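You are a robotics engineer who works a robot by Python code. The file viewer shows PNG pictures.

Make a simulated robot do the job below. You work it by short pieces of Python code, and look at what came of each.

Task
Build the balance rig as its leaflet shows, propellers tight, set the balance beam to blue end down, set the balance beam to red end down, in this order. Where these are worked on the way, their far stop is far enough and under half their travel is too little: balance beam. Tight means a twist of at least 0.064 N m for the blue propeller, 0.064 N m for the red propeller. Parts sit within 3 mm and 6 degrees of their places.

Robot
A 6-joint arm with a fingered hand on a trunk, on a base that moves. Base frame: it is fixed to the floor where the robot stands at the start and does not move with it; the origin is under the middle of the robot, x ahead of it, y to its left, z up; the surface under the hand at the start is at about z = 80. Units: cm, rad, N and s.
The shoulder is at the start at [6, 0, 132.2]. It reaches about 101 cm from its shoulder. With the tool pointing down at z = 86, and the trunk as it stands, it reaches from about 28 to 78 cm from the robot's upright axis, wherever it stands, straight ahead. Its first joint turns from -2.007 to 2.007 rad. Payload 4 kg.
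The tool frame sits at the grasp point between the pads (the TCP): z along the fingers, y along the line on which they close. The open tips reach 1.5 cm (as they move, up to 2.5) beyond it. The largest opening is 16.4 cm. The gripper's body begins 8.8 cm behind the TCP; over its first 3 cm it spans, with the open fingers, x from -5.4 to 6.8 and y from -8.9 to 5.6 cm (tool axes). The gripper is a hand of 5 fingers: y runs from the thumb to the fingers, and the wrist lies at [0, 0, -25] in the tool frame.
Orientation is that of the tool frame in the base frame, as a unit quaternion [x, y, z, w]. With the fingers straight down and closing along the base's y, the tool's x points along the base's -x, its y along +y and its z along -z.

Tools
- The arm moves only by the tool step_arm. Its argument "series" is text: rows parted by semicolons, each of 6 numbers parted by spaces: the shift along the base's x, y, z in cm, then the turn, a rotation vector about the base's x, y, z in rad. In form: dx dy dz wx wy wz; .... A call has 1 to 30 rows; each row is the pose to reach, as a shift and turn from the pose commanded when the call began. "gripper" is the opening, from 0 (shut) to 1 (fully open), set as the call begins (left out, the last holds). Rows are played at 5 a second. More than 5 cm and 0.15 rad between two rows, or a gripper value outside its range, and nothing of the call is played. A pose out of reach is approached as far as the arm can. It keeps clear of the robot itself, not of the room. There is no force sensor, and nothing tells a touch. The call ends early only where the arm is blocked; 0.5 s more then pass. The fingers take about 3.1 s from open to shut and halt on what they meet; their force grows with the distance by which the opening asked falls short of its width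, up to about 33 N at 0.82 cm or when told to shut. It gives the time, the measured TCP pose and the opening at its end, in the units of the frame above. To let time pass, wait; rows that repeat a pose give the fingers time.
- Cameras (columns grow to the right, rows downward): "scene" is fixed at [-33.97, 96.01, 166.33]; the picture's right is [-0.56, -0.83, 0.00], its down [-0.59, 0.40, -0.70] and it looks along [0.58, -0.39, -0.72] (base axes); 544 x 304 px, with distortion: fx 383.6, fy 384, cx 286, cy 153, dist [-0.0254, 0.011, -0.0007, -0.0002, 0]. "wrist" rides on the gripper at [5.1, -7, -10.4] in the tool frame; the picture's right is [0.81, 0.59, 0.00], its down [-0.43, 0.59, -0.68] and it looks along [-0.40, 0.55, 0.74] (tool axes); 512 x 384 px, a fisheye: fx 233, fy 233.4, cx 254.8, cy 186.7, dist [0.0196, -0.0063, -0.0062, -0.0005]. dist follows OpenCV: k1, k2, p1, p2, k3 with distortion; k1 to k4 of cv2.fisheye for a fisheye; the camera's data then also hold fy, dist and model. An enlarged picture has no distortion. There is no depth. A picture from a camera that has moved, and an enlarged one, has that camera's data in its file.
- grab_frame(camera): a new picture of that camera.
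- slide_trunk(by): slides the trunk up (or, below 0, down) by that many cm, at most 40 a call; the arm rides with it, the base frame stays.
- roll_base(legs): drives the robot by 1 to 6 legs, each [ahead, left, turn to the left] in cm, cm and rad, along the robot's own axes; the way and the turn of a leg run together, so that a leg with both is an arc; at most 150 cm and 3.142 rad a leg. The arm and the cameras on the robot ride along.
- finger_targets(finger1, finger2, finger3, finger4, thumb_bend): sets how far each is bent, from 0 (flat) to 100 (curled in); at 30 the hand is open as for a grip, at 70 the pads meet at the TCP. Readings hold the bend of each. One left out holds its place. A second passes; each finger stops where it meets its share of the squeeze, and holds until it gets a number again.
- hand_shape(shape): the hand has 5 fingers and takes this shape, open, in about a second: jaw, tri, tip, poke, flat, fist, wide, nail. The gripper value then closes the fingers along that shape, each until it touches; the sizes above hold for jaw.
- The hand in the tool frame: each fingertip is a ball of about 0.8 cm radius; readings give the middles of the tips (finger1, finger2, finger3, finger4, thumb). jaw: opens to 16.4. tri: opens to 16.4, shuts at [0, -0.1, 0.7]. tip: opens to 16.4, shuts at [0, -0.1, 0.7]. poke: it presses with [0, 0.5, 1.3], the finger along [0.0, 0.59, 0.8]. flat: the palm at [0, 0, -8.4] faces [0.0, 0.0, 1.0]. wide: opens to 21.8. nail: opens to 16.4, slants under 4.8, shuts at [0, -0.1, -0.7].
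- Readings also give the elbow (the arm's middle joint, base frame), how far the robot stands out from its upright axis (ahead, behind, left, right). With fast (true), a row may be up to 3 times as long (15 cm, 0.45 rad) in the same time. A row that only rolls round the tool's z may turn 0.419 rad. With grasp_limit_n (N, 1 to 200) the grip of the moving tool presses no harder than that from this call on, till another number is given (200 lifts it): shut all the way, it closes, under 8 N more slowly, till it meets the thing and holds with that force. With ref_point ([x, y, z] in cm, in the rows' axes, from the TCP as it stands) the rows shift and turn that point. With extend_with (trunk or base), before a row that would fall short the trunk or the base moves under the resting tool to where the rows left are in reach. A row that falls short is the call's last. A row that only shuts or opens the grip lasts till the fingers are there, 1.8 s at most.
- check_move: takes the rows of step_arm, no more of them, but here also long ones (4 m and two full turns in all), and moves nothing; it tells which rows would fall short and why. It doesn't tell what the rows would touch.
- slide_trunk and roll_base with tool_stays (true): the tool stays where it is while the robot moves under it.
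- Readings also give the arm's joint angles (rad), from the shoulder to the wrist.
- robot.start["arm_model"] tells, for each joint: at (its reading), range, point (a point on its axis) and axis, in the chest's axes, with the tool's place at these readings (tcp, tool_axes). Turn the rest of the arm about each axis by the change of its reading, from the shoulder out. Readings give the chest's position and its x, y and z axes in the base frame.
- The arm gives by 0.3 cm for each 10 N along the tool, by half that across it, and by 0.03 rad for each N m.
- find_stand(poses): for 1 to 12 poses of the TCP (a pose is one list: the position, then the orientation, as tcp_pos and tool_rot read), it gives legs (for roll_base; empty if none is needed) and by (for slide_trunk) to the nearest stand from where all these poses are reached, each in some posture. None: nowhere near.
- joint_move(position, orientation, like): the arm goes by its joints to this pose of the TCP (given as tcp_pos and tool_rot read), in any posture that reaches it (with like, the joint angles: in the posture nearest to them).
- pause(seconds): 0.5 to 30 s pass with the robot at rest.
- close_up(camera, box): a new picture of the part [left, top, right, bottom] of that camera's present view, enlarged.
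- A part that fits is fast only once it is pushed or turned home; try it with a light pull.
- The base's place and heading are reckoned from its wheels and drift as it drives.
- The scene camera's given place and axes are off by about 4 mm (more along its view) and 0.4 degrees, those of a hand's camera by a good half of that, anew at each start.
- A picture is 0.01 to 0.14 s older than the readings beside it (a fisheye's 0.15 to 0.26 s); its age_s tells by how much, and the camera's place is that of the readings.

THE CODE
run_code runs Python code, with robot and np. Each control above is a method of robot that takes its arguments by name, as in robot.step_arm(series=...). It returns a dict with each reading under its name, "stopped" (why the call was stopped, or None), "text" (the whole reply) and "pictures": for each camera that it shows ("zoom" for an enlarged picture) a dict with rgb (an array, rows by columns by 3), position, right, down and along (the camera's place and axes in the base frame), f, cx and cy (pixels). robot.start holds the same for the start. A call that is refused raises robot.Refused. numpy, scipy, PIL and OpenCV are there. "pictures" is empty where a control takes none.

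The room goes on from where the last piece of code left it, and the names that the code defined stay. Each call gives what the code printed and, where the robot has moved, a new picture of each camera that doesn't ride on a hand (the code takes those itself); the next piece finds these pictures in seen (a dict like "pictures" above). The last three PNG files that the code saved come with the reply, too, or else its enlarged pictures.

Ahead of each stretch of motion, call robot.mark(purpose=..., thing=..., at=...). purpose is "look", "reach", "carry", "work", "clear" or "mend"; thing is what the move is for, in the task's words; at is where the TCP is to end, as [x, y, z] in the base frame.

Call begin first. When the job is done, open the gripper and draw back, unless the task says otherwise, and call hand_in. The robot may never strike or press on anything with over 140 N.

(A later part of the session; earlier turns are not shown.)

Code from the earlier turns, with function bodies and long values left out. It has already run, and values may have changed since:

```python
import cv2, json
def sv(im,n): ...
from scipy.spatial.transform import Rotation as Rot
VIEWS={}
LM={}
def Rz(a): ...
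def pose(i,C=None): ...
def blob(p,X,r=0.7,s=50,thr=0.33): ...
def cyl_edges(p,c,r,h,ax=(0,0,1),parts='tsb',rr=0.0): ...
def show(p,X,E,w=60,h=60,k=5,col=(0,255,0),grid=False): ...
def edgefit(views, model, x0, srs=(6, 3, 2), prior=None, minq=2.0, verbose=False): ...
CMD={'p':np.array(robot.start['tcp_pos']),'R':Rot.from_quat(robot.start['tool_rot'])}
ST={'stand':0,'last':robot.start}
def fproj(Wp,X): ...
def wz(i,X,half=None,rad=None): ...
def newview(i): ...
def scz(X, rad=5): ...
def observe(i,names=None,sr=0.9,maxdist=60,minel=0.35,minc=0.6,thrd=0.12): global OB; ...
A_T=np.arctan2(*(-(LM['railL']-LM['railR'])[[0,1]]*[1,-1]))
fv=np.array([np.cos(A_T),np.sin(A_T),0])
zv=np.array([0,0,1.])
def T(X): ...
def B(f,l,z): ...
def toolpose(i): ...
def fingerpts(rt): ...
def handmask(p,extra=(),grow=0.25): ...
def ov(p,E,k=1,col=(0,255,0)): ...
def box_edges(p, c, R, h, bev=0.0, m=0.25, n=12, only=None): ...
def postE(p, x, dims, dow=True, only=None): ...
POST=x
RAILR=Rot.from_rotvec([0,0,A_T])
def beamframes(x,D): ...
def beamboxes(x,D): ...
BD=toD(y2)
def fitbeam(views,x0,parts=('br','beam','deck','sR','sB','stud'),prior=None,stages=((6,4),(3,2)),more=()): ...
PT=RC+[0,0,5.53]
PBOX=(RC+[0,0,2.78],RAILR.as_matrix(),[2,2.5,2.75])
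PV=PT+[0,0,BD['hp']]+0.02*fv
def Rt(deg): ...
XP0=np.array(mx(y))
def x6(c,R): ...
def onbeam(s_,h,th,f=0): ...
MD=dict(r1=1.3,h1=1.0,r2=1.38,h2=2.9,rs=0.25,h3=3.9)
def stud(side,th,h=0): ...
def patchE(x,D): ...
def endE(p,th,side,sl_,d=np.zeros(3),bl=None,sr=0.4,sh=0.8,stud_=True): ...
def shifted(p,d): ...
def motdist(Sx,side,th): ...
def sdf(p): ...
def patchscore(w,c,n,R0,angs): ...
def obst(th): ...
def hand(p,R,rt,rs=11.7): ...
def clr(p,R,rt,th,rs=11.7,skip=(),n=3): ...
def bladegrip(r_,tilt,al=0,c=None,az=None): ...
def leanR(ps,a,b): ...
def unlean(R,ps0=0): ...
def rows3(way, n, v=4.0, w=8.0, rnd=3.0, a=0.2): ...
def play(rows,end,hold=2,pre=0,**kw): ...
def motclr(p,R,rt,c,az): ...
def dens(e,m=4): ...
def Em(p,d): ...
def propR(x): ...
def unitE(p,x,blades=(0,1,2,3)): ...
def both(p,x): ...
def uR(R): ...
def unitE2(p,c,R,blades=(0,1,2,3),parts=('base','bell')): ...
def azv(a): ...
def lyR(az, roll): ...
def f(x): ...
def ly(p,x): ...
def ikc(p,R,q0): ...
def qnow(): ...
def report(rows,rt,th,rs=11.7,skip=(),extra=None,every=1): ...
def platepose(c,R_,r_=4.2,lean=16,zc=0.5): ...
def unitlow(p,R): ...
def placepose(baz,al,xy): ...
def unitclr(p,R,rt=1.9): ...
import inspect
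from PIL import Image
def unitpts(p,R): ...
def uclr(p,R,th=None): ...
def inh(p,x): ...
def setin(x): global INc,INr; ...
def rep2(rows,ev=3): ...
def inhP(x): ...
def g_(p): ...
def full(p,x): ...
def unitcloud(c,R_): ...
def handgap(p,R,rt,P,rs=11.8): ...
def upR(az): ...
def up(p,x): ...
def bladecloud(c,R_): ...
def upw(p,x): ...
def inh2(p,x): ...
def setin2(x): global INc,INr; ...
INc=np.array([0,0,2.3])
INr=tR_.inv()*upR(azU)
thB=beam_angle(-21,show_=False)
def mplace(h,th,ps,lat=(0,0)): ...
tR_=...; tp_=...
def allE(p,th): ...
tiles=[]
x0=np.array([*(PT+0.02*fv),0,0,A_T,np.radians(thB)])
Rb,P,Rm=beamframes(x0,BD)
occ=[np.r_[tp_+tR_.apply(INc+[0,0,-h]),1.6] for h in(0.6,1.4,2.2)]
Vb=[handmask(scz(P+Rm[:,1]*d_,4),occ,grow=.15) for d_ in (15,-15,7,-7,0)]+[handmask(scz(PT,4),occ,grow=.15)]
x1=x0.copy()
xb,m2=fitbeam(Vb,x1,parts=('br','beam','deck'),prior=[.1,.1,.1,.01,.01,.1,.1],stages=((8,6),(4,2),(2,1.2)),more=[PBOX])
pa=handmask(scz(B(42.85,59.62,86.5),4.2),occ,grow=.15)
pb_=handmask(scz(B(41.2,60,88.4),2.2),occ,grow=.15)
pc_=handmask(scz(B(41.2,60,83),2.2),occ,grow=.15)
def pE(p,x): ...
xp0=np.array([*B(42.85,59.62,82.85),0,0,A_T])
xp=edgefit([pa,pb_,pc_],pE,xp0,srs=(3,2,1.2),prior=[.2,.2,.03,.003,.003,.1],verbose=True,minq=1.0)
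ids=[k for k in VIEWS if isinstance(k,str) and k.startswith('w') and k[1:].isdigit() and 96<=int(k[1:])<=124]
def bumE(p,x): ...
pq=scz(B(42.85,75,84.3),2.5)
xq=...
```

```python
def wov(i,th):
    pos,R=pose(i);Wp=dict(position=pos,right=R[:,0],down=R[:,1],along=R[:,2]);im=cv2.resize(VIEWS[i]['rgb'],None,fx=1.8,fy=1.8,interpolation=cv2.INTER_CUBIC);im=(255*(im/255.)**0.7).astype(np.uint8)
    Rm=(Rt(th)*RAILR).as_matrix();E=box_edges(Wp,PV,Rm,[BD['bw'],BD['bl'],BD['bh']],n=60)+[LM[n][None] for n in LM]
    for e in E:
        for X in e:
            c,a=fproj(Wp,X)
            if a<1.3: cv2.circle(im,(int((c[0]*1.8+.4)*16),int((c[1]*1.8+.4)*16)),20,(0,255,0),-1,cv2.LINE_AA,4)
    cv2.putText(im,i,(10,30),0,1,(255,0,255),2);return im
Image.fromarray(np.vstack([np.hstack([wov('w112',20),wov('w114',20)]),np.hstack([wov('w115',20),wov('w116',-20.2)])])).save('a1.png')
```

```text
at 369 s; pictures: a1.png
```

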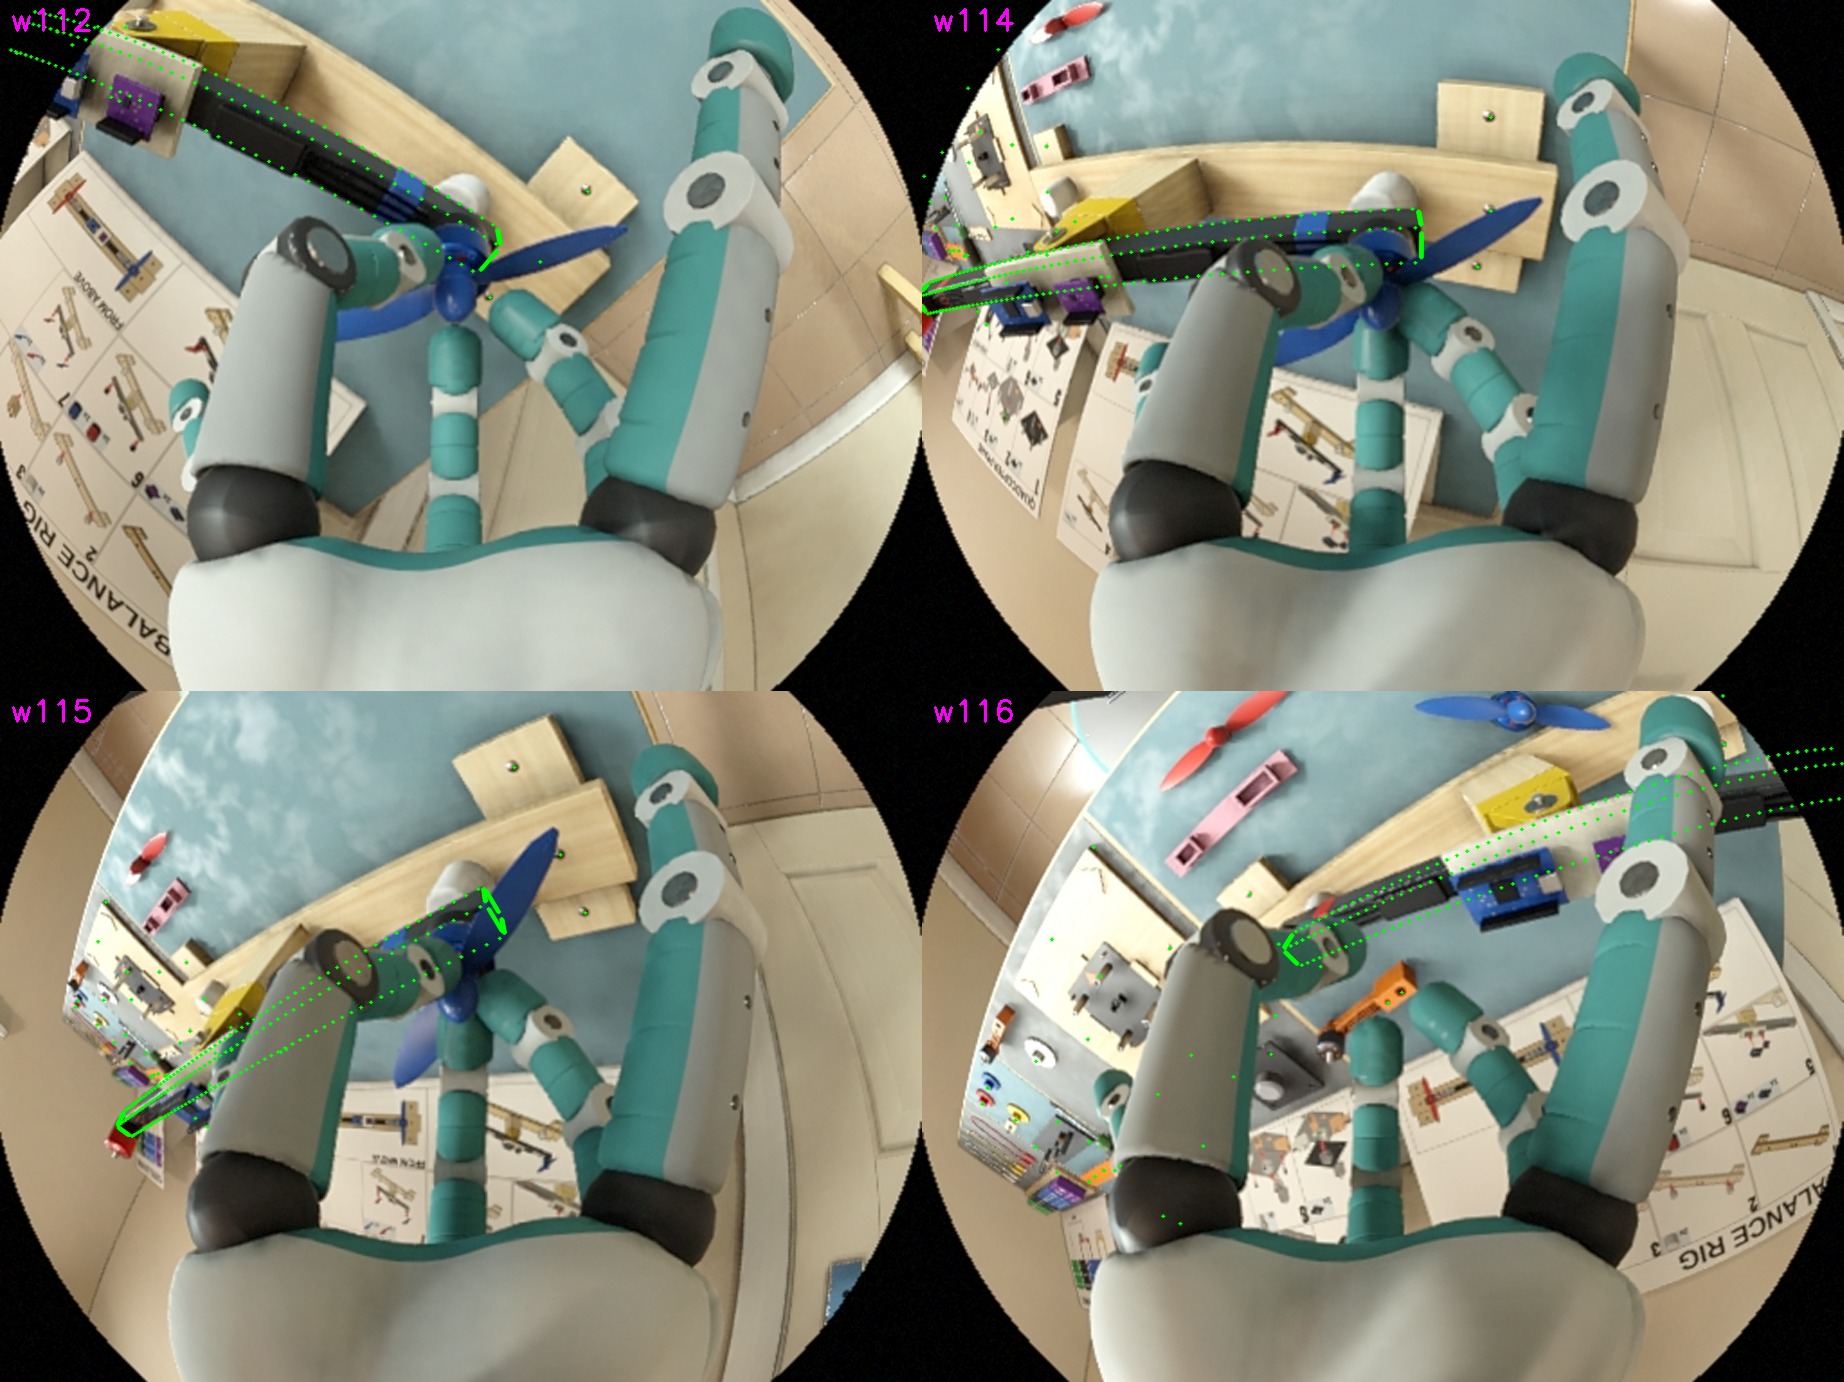

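```python
YB=-3.45
def Rt(deg): return Rot.from_rotvec([0,0,np.radians(YB)])*Rot.from_rotvec(-np.radians(deg)*fv)
def rigboxes(th):
    x=np.array([*(PT+0.02*fv),0,0,A_T+np.radians(YB),np.radians(th)]);R=(Rt(th)*RAILR).as_matrix()
    return list(beamboxes(x,BD).values())+[PBOX,(onbeam(2.88,3.5,th),R,[1,1.2,.5]),(onbeam(-2.18,3.5,th),R,[1.4,2.2,.5]),(stud(-1,th,1.7),R,[1.4,1.4,1.7])]
thB=-20.2;RS=Rt(thB)*RAILR;nS=RS.apply([0,0,1])
def relunit(i,new=True,th=None):
    global tp_,tR_,xm_,RS,nS
    th=thB if th is None else th
    ST['wv']=i
    if new: newview(i)
    tp_,tR_=toolpose(i);c0=tp_+tR_.apply(INc);R0=tR_*INr;SR=stud(1,th);RS=Rt(th)*RAILR;nS=n=RS.apply([0,0,1])
    occ=[np.r_[c0+n*h,1.55] for h in(0.6,1.4,2.2)]+[np.r_[c0+R0.apply([r_,0,3.18]),0.9] for r_ in(-6,-5,-4,-3,-2,2,3,4,5,6)]
    def lk(p):
        p=handmask(dict(p),extra=occ,grow=0.05)
        y=edgefit([p],lambda p,y:endE(p,th,1,16.78,y[0]*p['right']+y[1]*p['down'],stud_=False),[0,0],srs=(6,3,2,1.2),prior=[.3,.3]);print(' lock',y.round(3));return y[0]*p['right']+y[1]*p['down'],p
    w0=wz(i,SR+n*0.3,rad=3.6);d,w0m=lk(w0)
    w1=shifted(handmask(wz(i,c0+n*2.2,rad=3.0),grow=.0),d);w2=shifted(handmask(wz(i,c0+n*3,rad=7),grow=.0),d)
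    s0=scz(SR+n*2,2.5);ds,s0m=lk(s0);s=handmask(shifted(s0,ds),grow=-0.05)
    def md(p,x):
        R_=Rot.from_rotvec(x[3:6])*R0;c=x[:3];return unitE2(p,c,R_)+cyl_edges(p,c,MD['r1'],0.3,R_.apply([0,0,1]),parts='b')
    x=edgefit([w1,w2,s],md,np.r_[c0-d,0,0,0],srs=(4,3,2,1.2),prior=[.3,.3,.3,.03,.03,.05],verbose=True)
    Rm=Rot.from_rotvec(x[3:6])*R0;xm_=(x[:3],Rm,d,ds)
    rel=RS.inv().apply(x[:3]-SR);ax=RS.inv().apply(Rm.apply([0,0,1]));print('rel',rel,'axis',ax,'inhand',tR_.inv().apply(x[:3]+d-tp_),(tR_.inv()*Rm).apply([0,0,1]))
    wl=shifted(w0m,d)
    sv(np.hstack([ov(g_(wl),md(wl,x)+endE(wl,th,1,16.78),1.6),ov(g_(w1),md(w1,x),1.6)]),'a.png')
    sv(np.hstack([show(g_(s),SR+n*1.5,md(s,x)+endE(s,th,1,16.78),w=80,h=80,k=5),show(g_(s),SR+n*1.5,[],w=80,h=80,k=5)]),'b.png')
    return rel,ax
rel,ax=relunit('w136',new=False)
```

```text
lock [-0.221 -0.03 ]
 lock [ 0.069 -0.106]
fit [ 19.858  83.739 100.656  -0.049   0.021   0.004] rms 0.41
rel [-0.63  -0.039  1.616] axis [0.044 0.028 0.999] inhand [-0.244  0.253  2.563] [ 0.031  0.018 -0.999]
at 369 s; pictures: a.png, b.png
```

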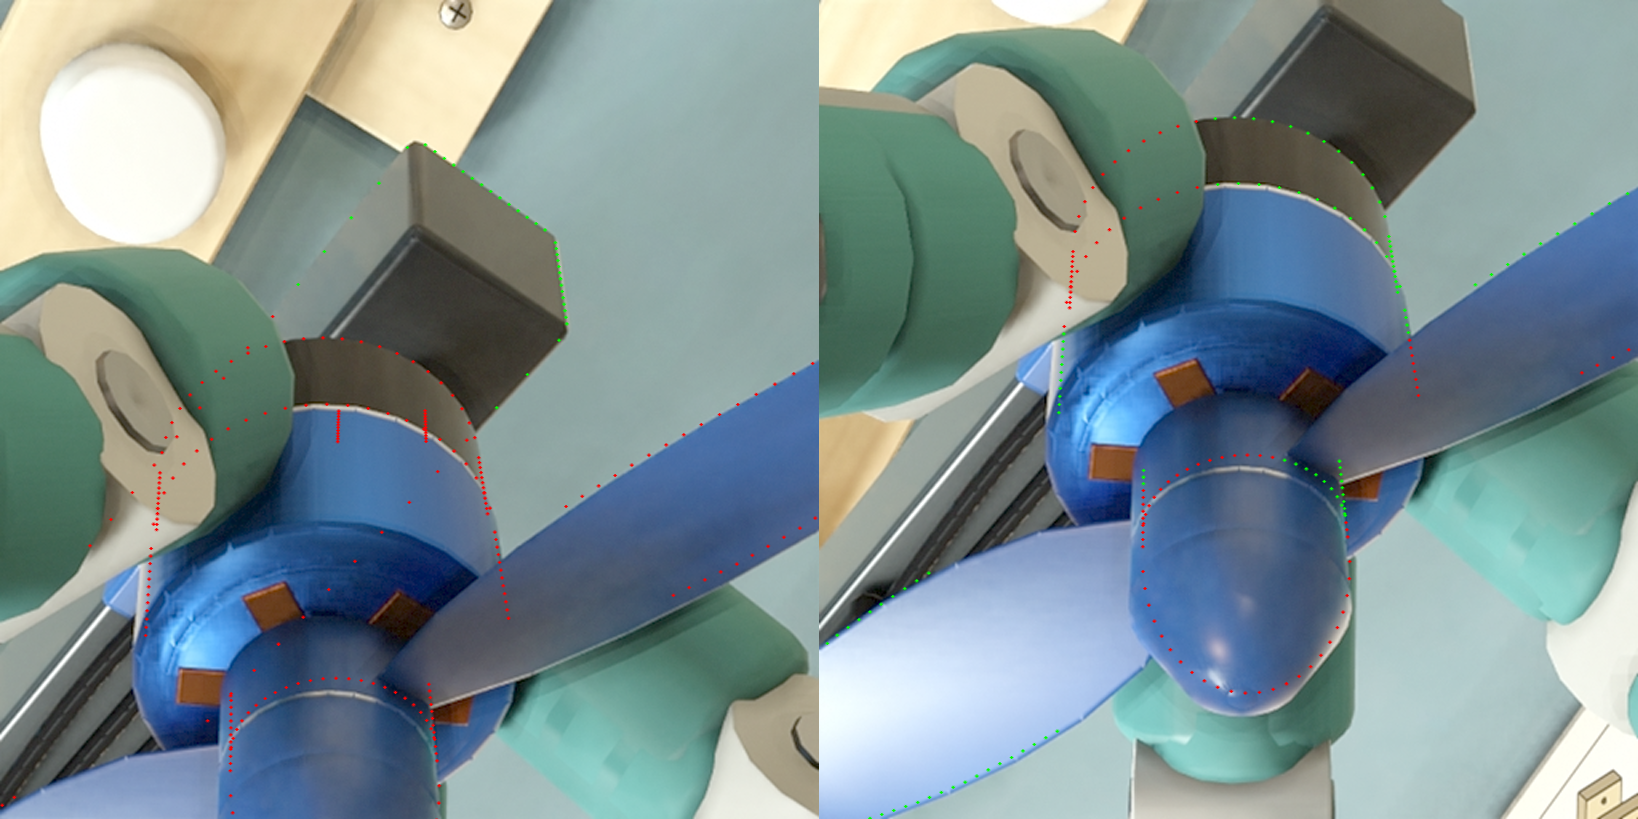

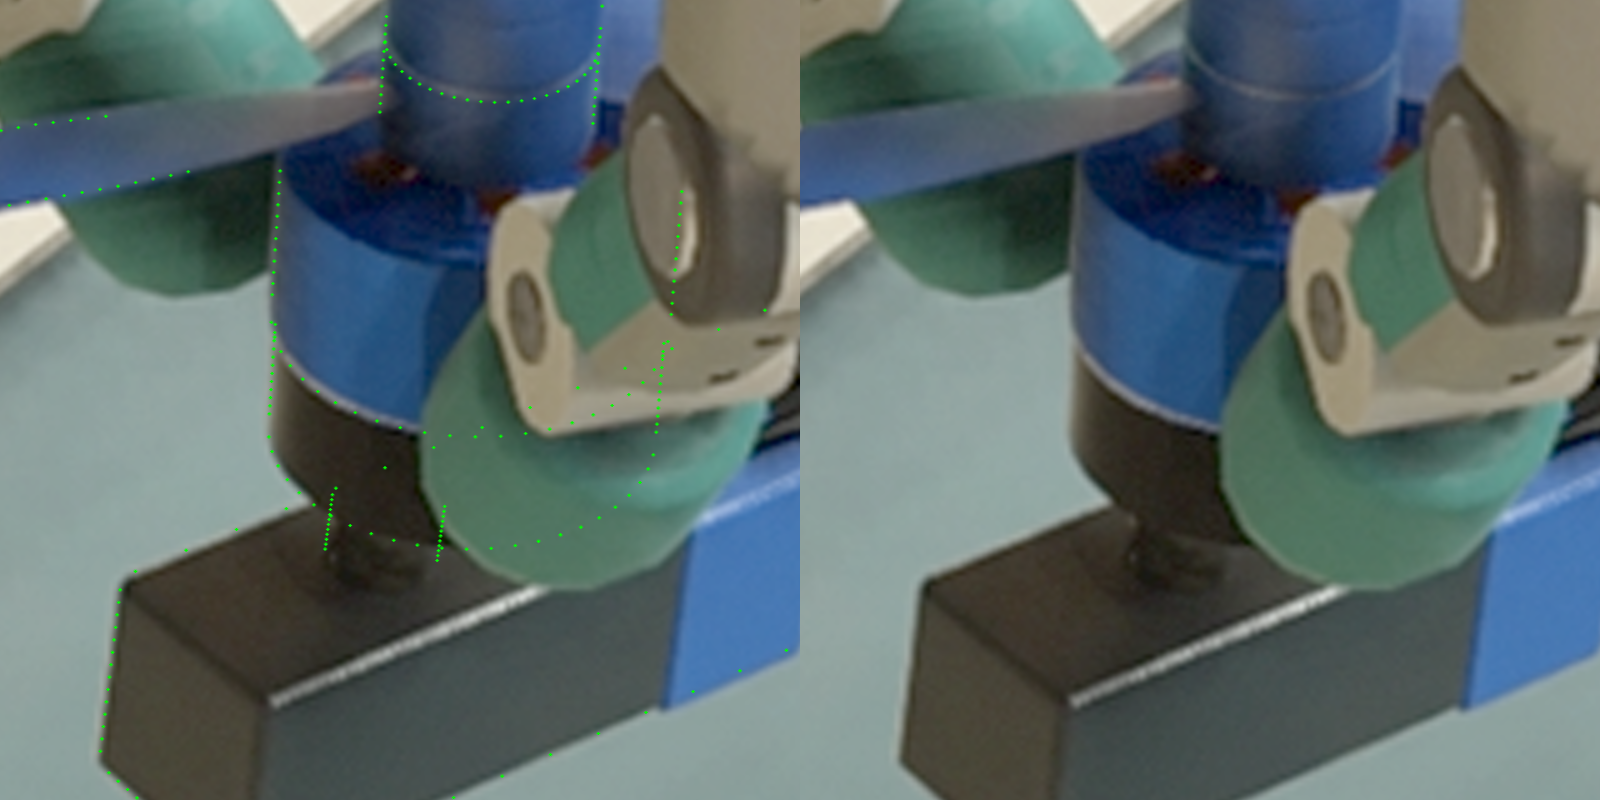

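```python
sh_=observe('w136');print(T(toolpose('w136')[0])-T(CMD['p']),T(tp_)-T(CMD['p']))
def handmask2(p,Xref,extra=(),grow=0.1,fingers=range(5)):
    # like handmask, but only hand parts nearer than Xref hide things
    i=p['vid'] if p['vid']!='S' else ST['wv'];tp,tR=toolpose(i);tips=VIEWS[i]['tips'];Sx=[]
    for k in fingers:
        rt=np.hypot(*tips[k,:2]);a=np.arctan2(tips[k,1],tips[k,0]);F=fingerpts(rt)
        if rt>7: F[:,1]+=np.linspace(tips[k,2]-0.7,0,len(F));F[:,2]+=0.5
        else: F[0]=[rt+.1,0.62,0.9]
        Sx.append(np.c_[tp+tR.apply(np.c_[F[:,0]*np.cos(a),F[:,0]*np.sin(a),F[:,1]]),F[:,2]+grow])
    Sx=np.vstack(Sx+[np.atleast_2d(e) for e in extra])
    h,w=p['rgb'].shape[:2];u,v=np.meshgrid(np.arange(0,w,2),np.arange(0,h,2))
    d=np.stack([(u-p['cx'])/p['f'],(v-p['cy'])/p['f'],np.ones_like(u,float)],-1)@np.stack([p['right'],p['down'],p['along']]);d/=np.linalg.norm(d,axis=2,keepdims=True)
    m=np.ones(u.shape,bool)
    for c in Sx:
        v_=c[:3]-p['position'];t=d@v_;m&=~((t>0)&(v_@v_-t*t<c[3]**2))
    p['mask']=cv2.resize(m.astype(np.uint8),(w,h),interpolation=cv2.INTER_NEAREST)>0;return p
def relunit(i,new=True,th=None,lm=True):
    global tp_,tR_,xm_,RS,nS
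    th=thB if th is None else th
    ST['wv']=i
    if new:
        newview(i)
        if lm: observe(i)
    tp_,tR_=toolpose(i);c0=tp_+tR_.apply(INc);R0=tR_*INr;SR=stud(1,th);RS=Rt(th)*RAILR;nS=n=RS.apply([0,0,1])
    occ=[np.r_[c0+n*h,1.55] for h in(0.6,1.4,2.2)]+[np.r_[c0+R0.apply([r_,0,3.18]),0.9] for r_ in(-6,-5,-4,-3,-2,2,3,4,5,6)]
    def lk(p):
        p=handmask(dict(p),extra=occ,grow=0.05)
        y=edgefit([p],lambda p,y:endE(p,th,1,16.78,y[0]*p['right']+y[1]*p['down'],stud_=False),[0,0],srs=(6,3,2,1.2),prior=[.3,.3]);print(' lock',y.round(3));return y[0]*p['right']+y[1]*p['down'],p
    w0=wz(i,SR+n*0.3,rad=3.6);d,w0m=lk(w0)
    w1=shifted(handmask2(wz(i,c0+n*2.2,rad=3.0),0,fingers=[4]),d);w2=shifted(handmask2(wz(i,c0+n*3,rad=7),0,fingers=[4,0]),d)
    s0=scz(SR+n*2,2.5);ds,s0m=lk(s0);s=shifted(handmask2(s0,0,fingers=[4,0,3],grow=0.15),ds)
    def md(p,x):
        R_=Rot.from_rotvec(x[3:6])*R0;c=x[:3];n_=R_.apply([0,0,1])
        return unitE2(p,c,R_)+cyl_edges(p,c,MD['r1'],0.3,n_,parts='b')+(patchE(np.r_[x6(c,R_)[:5],x6(c,R_)[5]+x[6]],MD) if 0 else [])
    x=edgefit([w1,w2,s],md,np.r_[c0-d,0,0,0],srs=(4,3,2,1.2),prior=[.3,.3,.3,.03,.03,.05],verbose=True)
    Rm=Rot.from_rotvec(x[3:6])*R0;xm_=(x[:3],Rm,d,ds)
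    rel=RS.inv().apply(x[:3]-SR);ax=RS.inv().apply(Rm.apply([0,0,1]));print('rel',rel,'axis',ax,'inhand',tR_.inv().apply(x[:3]+d-tp_),(tR_.inv()*Rm).apply([0,0,1]))
    wl=shifted(w0m,d)
    sv(np.hstack([ov(g_(wl),md(wl,x)+endE(wl,th,1,16.78),1.6),ov(g_(w1),md(w1,x),1.6)]),'a.png')
    sv(np.hstack([show(g_(s),SR+n*2,md(s,x)+endE(s,th,1,16.78),w=100,h=100,k=4),ov(g_(w2),md(w2,x),800/512)[:800,:800]]),'b.png')
    return rel,ax
rel,ax=relunit('w136',new=False)
```

```text
pnp w136 [0.04  0.028 0.023] [-1.266 -4.179  0.542] {'oh1': 0.01, 'oh2': 0.0, 'footLF': 0.01, 'railL': 0.01, 'footLB': 0.01}
[ 0.071  0.198 -0.123] [-0.023  0.211 -0.172]
 lock [-0.135  0.051]
 lock [ 0.069 -0.106]
fit [ 19.839  83.753 100.709  -0.039   0.018   0.01 ] rms 0.58
rel [-0.646 -0.005  1.66 ] axis [0.037 0.021 0.999] inhand [-0.218  0.228  2.516] [ 0.022  0.018 -1.   ]
at 369 s; pictures: a.png, b.png
```

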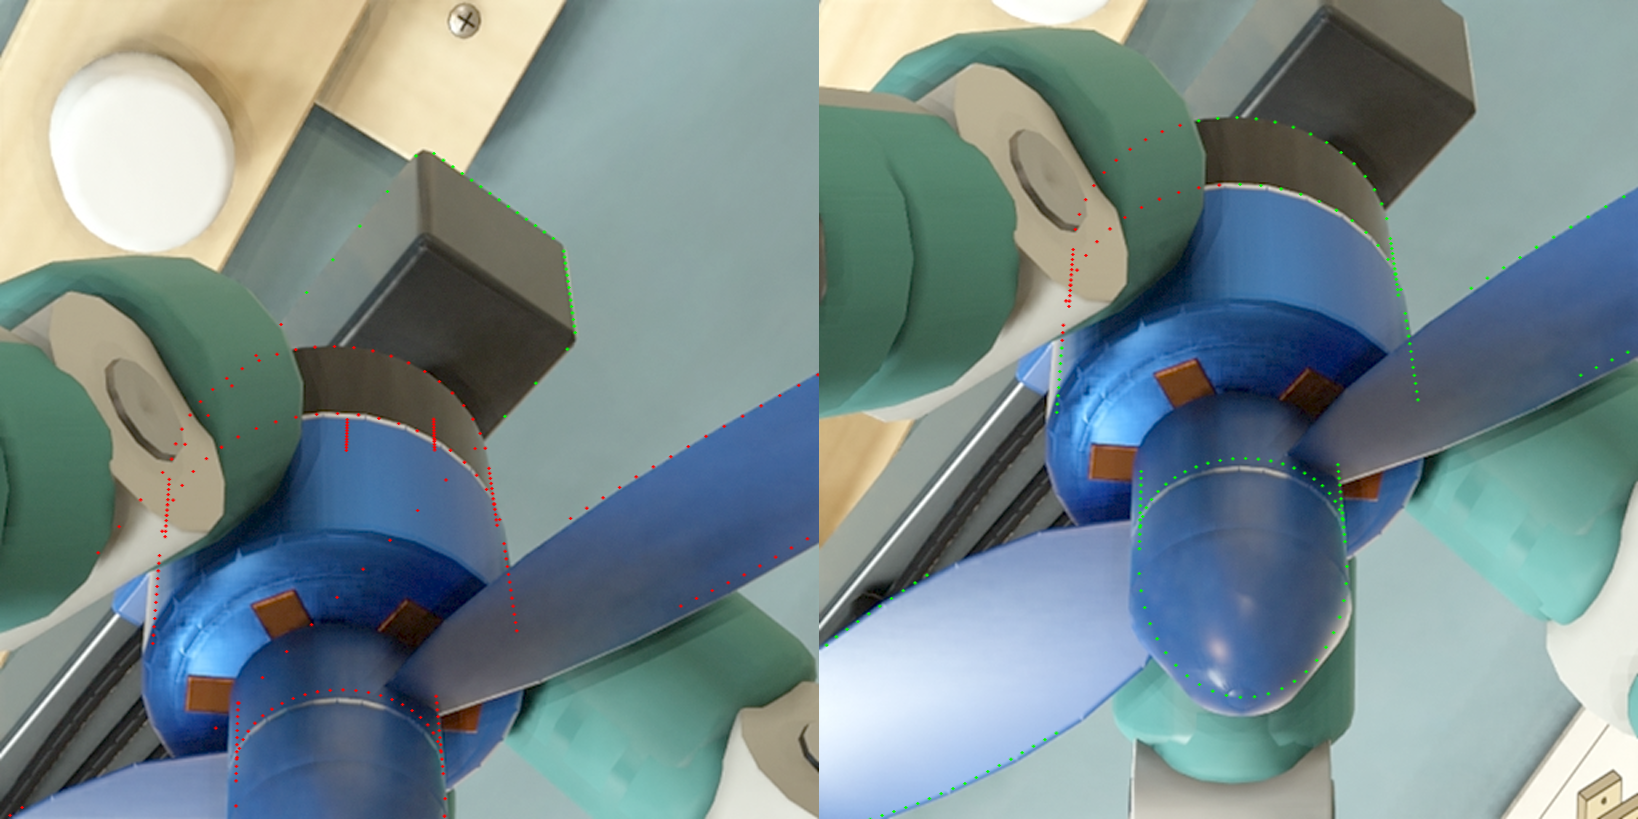

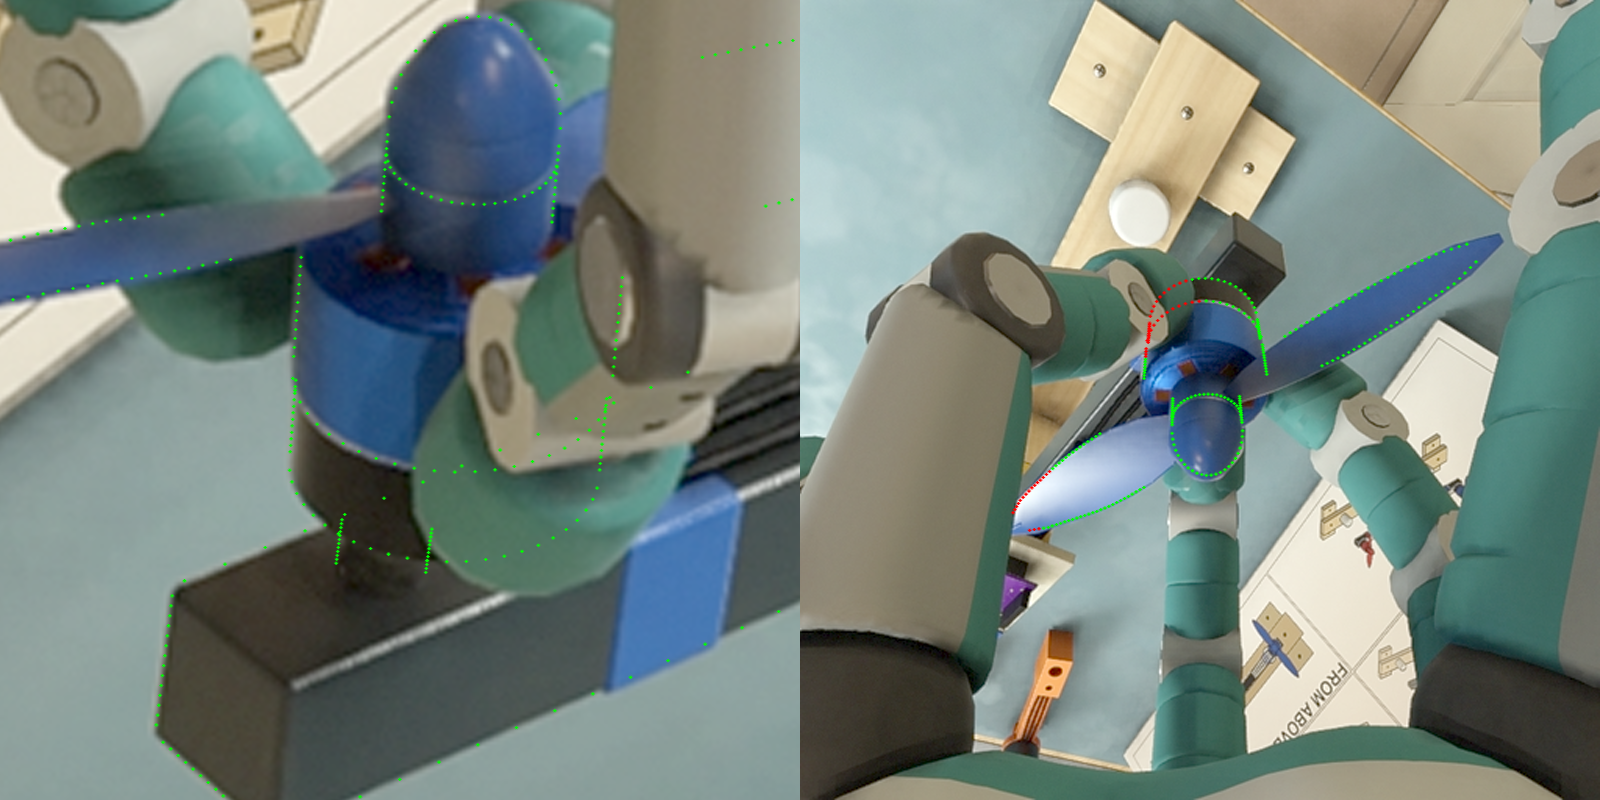

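```python
def inhand(i,pr_=(.2,.2,.2,.03,.03,.05)):
    ST['wv']=i;tp,tR=toolpose(i);c0=tp+tR.apply(INc);n=(tR*INr).apply([0,0,1])
    w1=handmask2(wz(i,c0+n*2.2,rad=3.0),0,fingers=[4]);w2=handmask2(wz(i,c0+n*3,rad=7),0,fingers=[4,0])
    def md(p,x):
        E=inh2(p,np.r_[x,0,0,0]);return E
    x=edgefit([w1,w2],md,np.zeros(6),srs=(4,3,2,1.2,1),prior=pr_,verbose=True)
    sv(np.hstack([ov(g_(w1),md(w1,x),1.6),ov(g_(w2),md(w2,x),1.6)]),'a.png');return x
INc=np.array([-0.08,0.045,2.19]);INr=tR_.inv()*xm_[1]
x=inhand('w136');setin2(x);print(INc,INr.apply([0,0,1]))
tp_,tR_=toolpose('w136');c0=tp_+tR_.apply(INc);R0=tR_*INr
occ=[np.r_[c0+nS*h,1.5] for h in(0.6,1.4,2.2)]+[np.r_[c0+R0.apply([r_,0,3.18]),0.9] for r_ in(-6,-5,-4,-3,-2,2,3,4,5,6)]
w0=handmask2(wz('w136',stud(1,thB)+RS.apply([0,1,-0.5]),rad=2.6),0,extra=occ,fingers=[4])
def eE(p,y):
    R=RS;Rm=R.as_matrix();c=PV+R.apply(y[:3])+R.apply([0,BD['bl']-3,0])
    E=box_edges(p,c,Rm,[BD['bw'],3,BD['bh']],only='sil',n=40,m=0.12);return [e for e in E if abs((e.mean(0)-c)@Rm[:,1]+3)>0.2]
y=edgefit([w0],eE,np.zeros(3),srs=(4,3,2,1.2),prior=[.3,.05,.2],verbose=True)
print('rel',RS.inv().apply(c0-stud(1,thB))-y,'axis',RS.inv().apply(R0.apply([0,0,1])))
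sv(ov(g_(w0),eE(w0,y),2),'b.png')
```

```text
fit [-0.019 -0.019 -0.015 -0.004 -0.     0.001] rms 0.49
[-0.099  0.026  2.175] [ 0.022  0.014 -1.   ]
fit [-0.159 -0.039  0.233] rms 0.14
rel [-0.725  0.104  1.806] axis [0.034 0.023 0.999]
at 369 s; pictures: a.png, b.png
```

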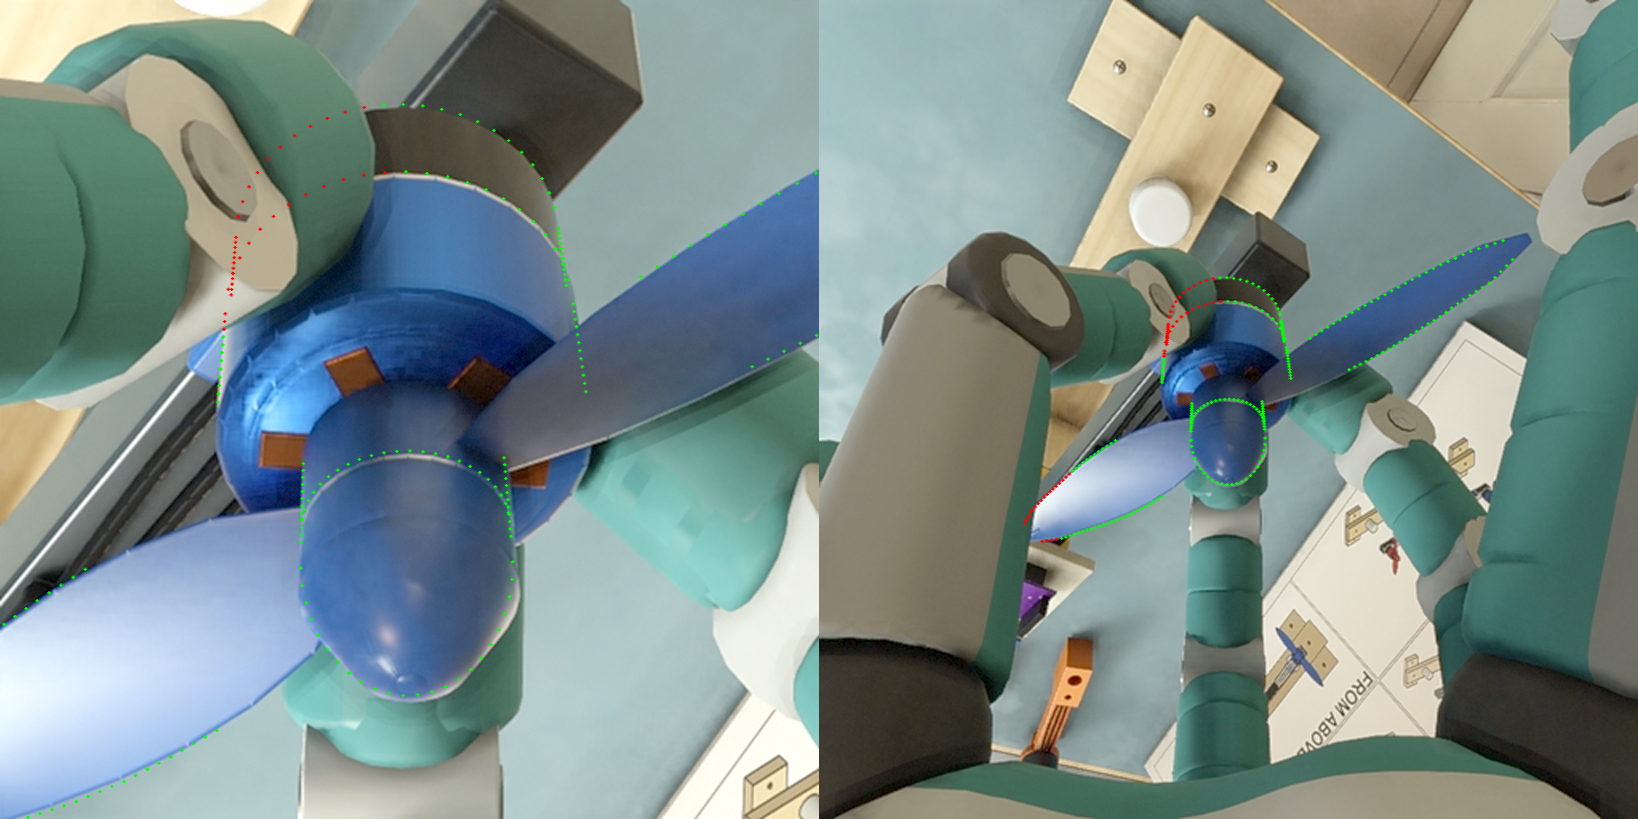

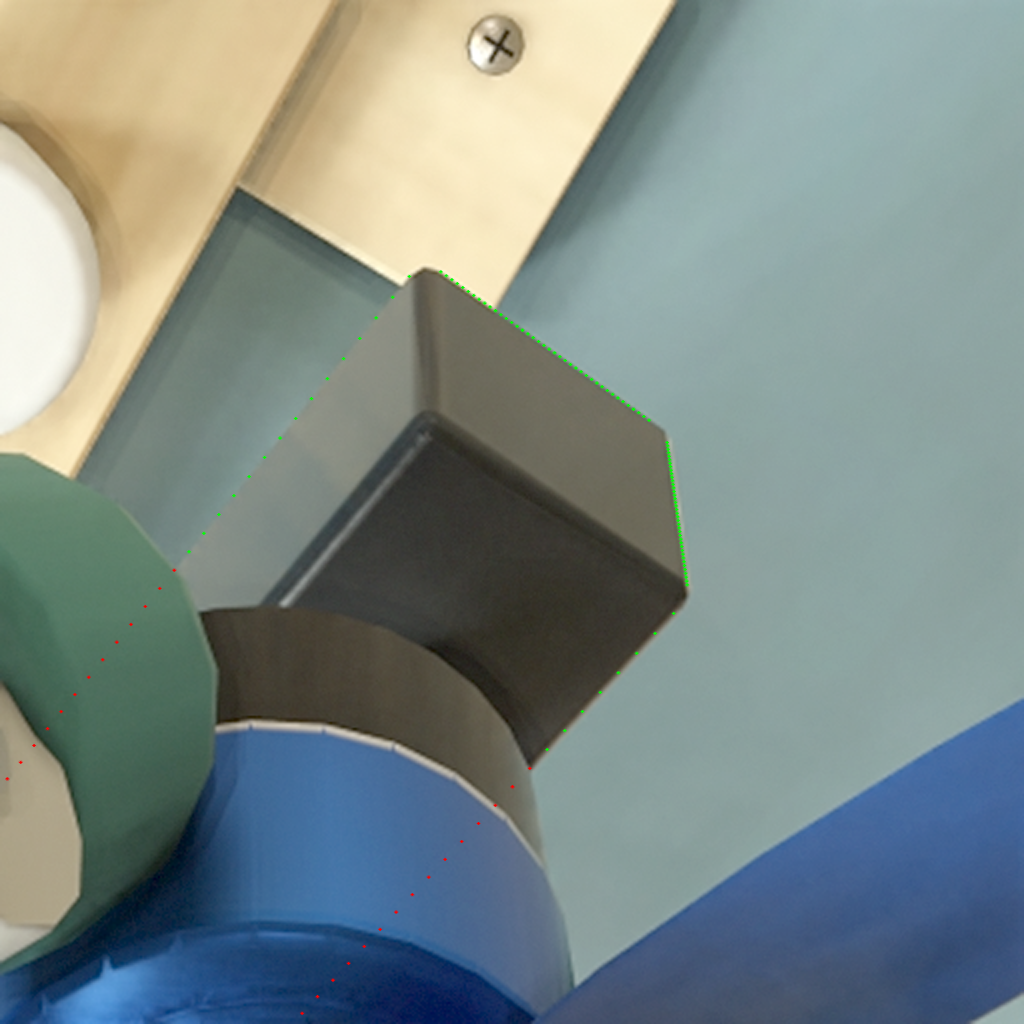

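```python
YB=-2.9;thB=-21.0;RS=Rt(thB)*RAILR;nS=RS.apply([0,0,1])
def mmove(dl,ax=(0,0),n=4,hold=2,via=None,**kw):
    # shift the motor's base by dl (beam axes) and take the tilt ax out of its axis
    dR=Rot.from_rotvec(RS.apply([ax[1],-ax[0],0]));arm=CMD['R'].apply(INc);R_=dR*CMD['R'];p_=CMD['p']+arm+RS.apply(dl)-dR.apply(arm)
    u=unlean(R_,CMD['psi']);way=[(p_,*u)]
    if via is not None: way=[(p_+RS.apply(via),*u)]+way
    rows,end=rows3(way,n,rnd=0.3,a=0.3);return play(rows,end,hold=hold,**kw)
def meas(i,new=True,lm=True,ps_=0.05,ph=0.2):
    global tp_,tR_,RS,nS
    if new:
        newview(i)
        if lm: observe(i)
    RS=Rt(thB)*RAILR;nS=RS.apply([0,0,1])
    x=inhand(i,pr_=(.1,.1,.1,.02,.02,.03));setin2(x);tp_,tR_=toolpose(i);c0=tp_+tR_.apply(INc);R0=tR_*INr
    occ=[np.r_[c0+nS*h,1.5] for h in(0.6,1.4,2.2)]+[np.r_[c0+R0.apply([r_,0,3.18]),0.9] for r_ in(-6,-5,-4,-3,-2,2,3,4,5,6)]
    w0=handmask2(wz(i,stud(1,thB)+RS.apply([0,1,-0.5]),rad=2.6),0,extra=occ,fingers=[4])
    def eE(p,y):
        Rm=RS.as_matrix();c=PV+RS.apply(y[:3])+RS.apply([0,BD['bl']-3,0])
        E=box_edges(p,c,Rm,[BD['bw'],3,BD['bh']],only='sil',n=40,m=0.12);return [e for e in E if abs((e.mean(0)-c)@Rm[:,1]+3)>0.2]
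    y=edgefit([w0],eE,np.zeros(3),srs=(6,4,3,2,1.2),prior=[.3,ps_,ph],verbose=True)
    rel=RS.inv().apply(c0-stud(1,thB))-y;ax=RS.inv().apply(R0.apply([0,0,1]));print('rel',rel,'axis',ax,'inhand',INc,INr.apply([0,0,1]),'tool-cmd',T(tp_)-T(CMD['p']))
    s0=scz(stud(1,thB,1.5),2.5);s1=handmask2(dict(s0),0,fingers=[4,0,3],grow=0.15);s2=handmask2(dict(s0),0,fingers=[4,0,3],grow=0.15,extra=occ)
    md=lambda p,z:unitE2(p,c0+z[0]*p['right']+z[1]*p['down'],R0)+cyl_edges(p,c0+z[0]*p['right']+z[1]*p['down'],MD['r1'],0.3,nS,parts='b')
    bd=lambda p,z:eE(p,y+RS.inv().apply(z[0]*p['right']+z[1]*p['down']))
    z1=edgefit([s1],md,[0,0],srs=(4,3,2,1.2),prior=[.3,.3]);z2=edgefit([s2],bd,[0,0],srs=(4,3,2,1.2),prior=[.3,.3])
    dz=(z1-z2)@np.array([s0['right'],s0['down']]);al=RS.inv().apply(s0['along']);dzb=RS.inv().apply(dz)
    print('scene shifts',z1,z2,'rel by scene at same h',rel+dzb-al*dzb[2]/al[2])
    sv(np.hstack([ov(g_(w0),eE(w0,y),1.6)[:800,:800],show(g_(s0),stud(1,thB,1.5),md(s0,z1)+bd(s0,z2),w=80,h=80,k=5)]),'b.png');return rel,ax,y
r=mmove([0.72,-0.10,-0.8],ax=(0.034,0.023),n=6,via=[0,0,0.4])
rel,ax,y=meas('w137')
```

```text
t 370.8 tcp [20.49, 83.11, 102.46] err [ 0.104  0.007 -0.034] [ 4.67  -6.609 -6.662] open 2.17 stopped None
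  q [-1.059, 0.667, 0.0, 1.89, 0.702, 0.374, 0.524] bend [27.0, 64.0, 64.0, 18.0, 65.0] chest [-8.61, 30.21, 132.15]
  tips [[8.88, -2.89, 0.48], [1.08, 1.57, 0.67], [-1.21, 1.63, 0.59], [-9.73, -3.19, 0.17], [-0.02, -1.78, 0.69]]
pnp w137 [ 0.069 -0.061 -0.085] [-0.723 -1.682  0.986] {'oh1': 0.01, 'oh2': 0.01, 'footLF': 0.01, 'railL': 0.01, 'footLB': 0.0}
fit [-0.037  0.028  0.043 -0.003  0.01   0.019] rms 0.51
fit [ 0.039 -0.014  0.049] rms 0.1
rel [-0.043 -0.014  0.983] axis [-0.004  0.003  1.   ] inhand [-0.136  0.054  2.217] [ 0.012  0.011 -1.   ] tool-cmd [ 0.084  0.173 -0.053]
scene shifts [-0.083 -0.001] [-0.055  0.056] rel by scene at same h [ 0.044 -0.073  0.983]
at 371 s; pictures: scene, a.png, b.png
```

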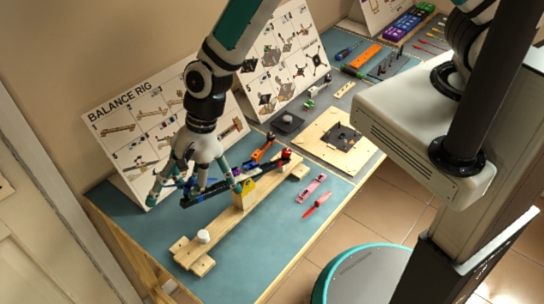

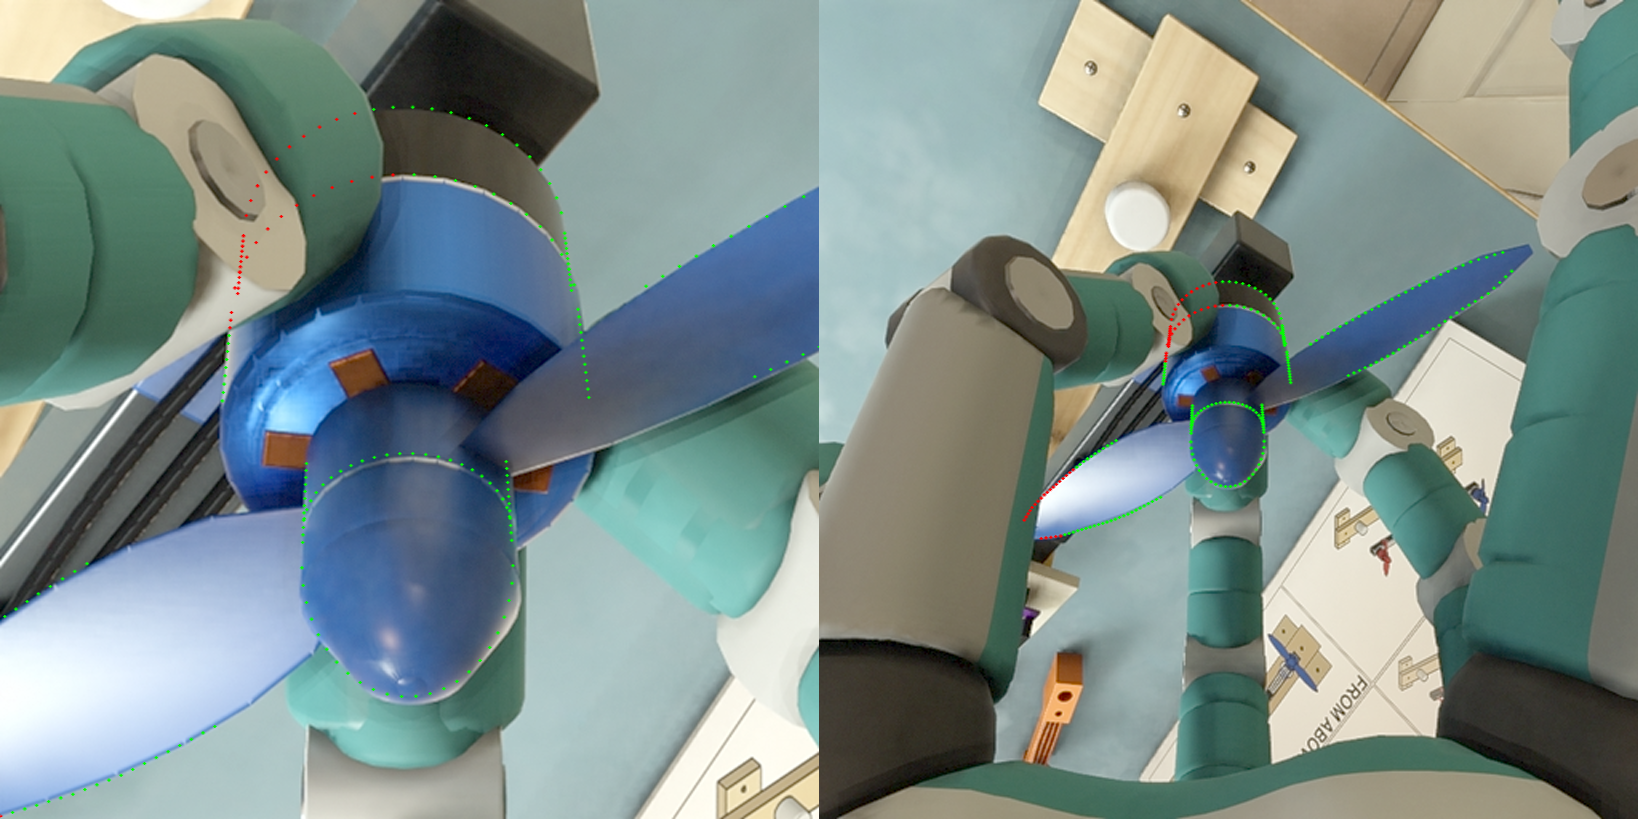

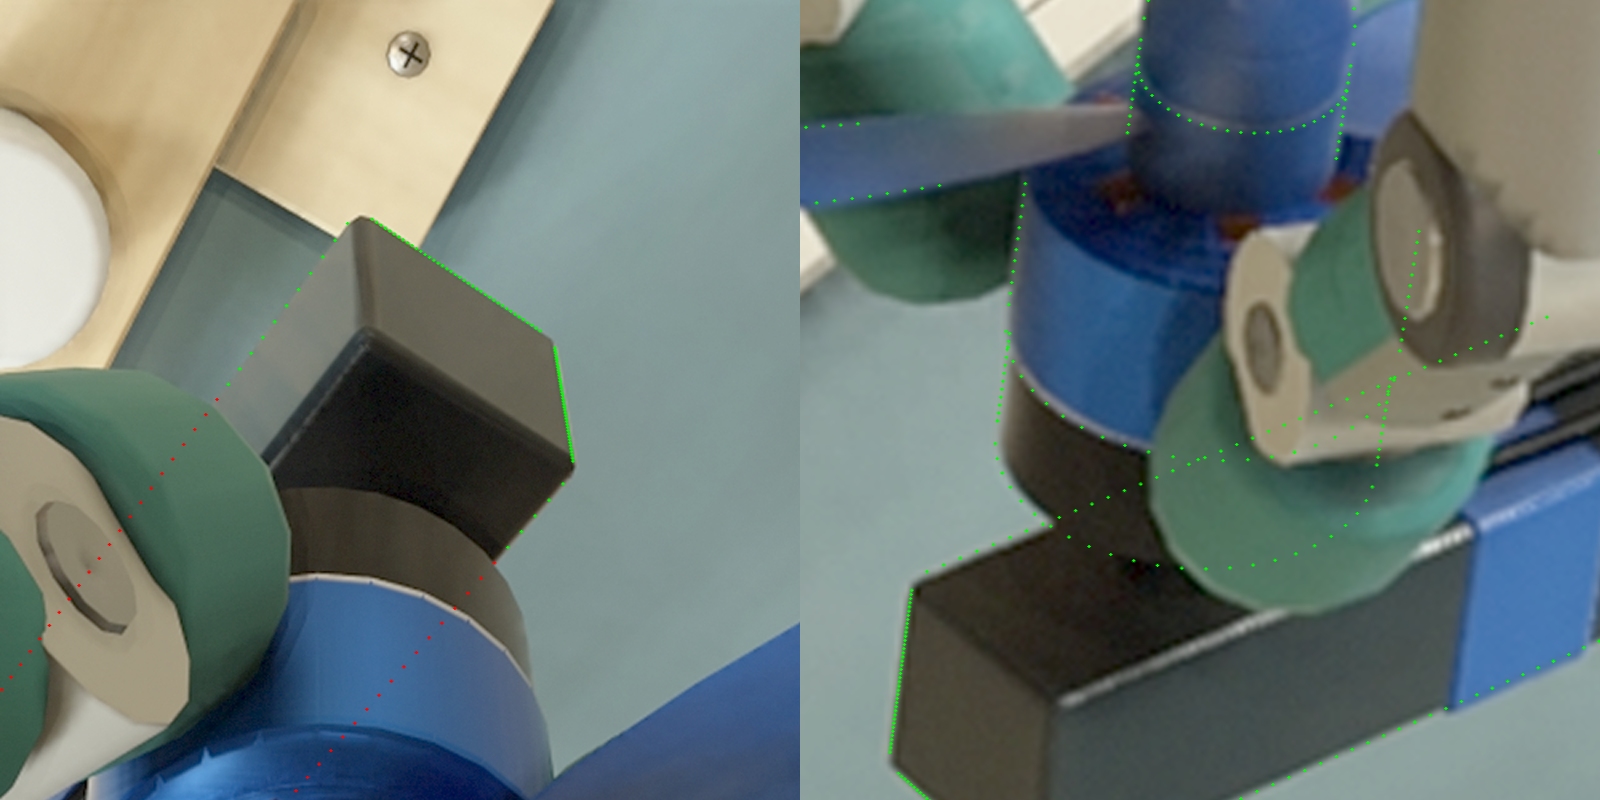

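```python
r=mmove([0.02,0.02,-1.1],n=6)
rel,ax,y=meas('w138',ph=0.6)
```

```text
t 372.5 tcp [20.32, 83.45, 101.48] err [ 0.014 -0.058  0.006] [ 4.67  -6.609 -6.662] open 2.14 stopped None
  q [-1.065, 0.693, 0.0, 1.876, 0.723, 0.363, 0.506] bend [27.0, 64.0, 64.0, 18.0, 65.0] chest [-8.61, 30.21, 132.15]
  tips [[8.88, -2.89, 0.48], [1.22, 1.62, 0.65], [-1.21, 1.63, 0.59], [-9.73, -3.19, 0.17], [-0.02, -1.78, 0.69]]
pnp w138 [-0.012  0.091  0.052] [-0.741 -2.907  1.666] {'oh1': 0.01, 'oh2': 0.0, 'footLF': 0.01, 'railL': 0.0, 'footLB': 0.01}
fit [ 0.037 -0.018 -0.013  0.005  0.006 -0.012] rms 0.52
fit [-0.079 -0.008 -0.037] rms 0.11
rel [ 0.029 -0.054  0.057] axis [-0.002 -0.006  1.   ] inhand [-0.099  0.036  2.204] [ 0.006  0.016 -1.   ] tool-cmd [ 0.017  0.059 -0.018]
scene shifts [-0.131  0.052] [-0.053  0.009] rel by scene at same h [0.015 0.089 0.057]
at 373 s; pictures: scene, a.png, b.png
```

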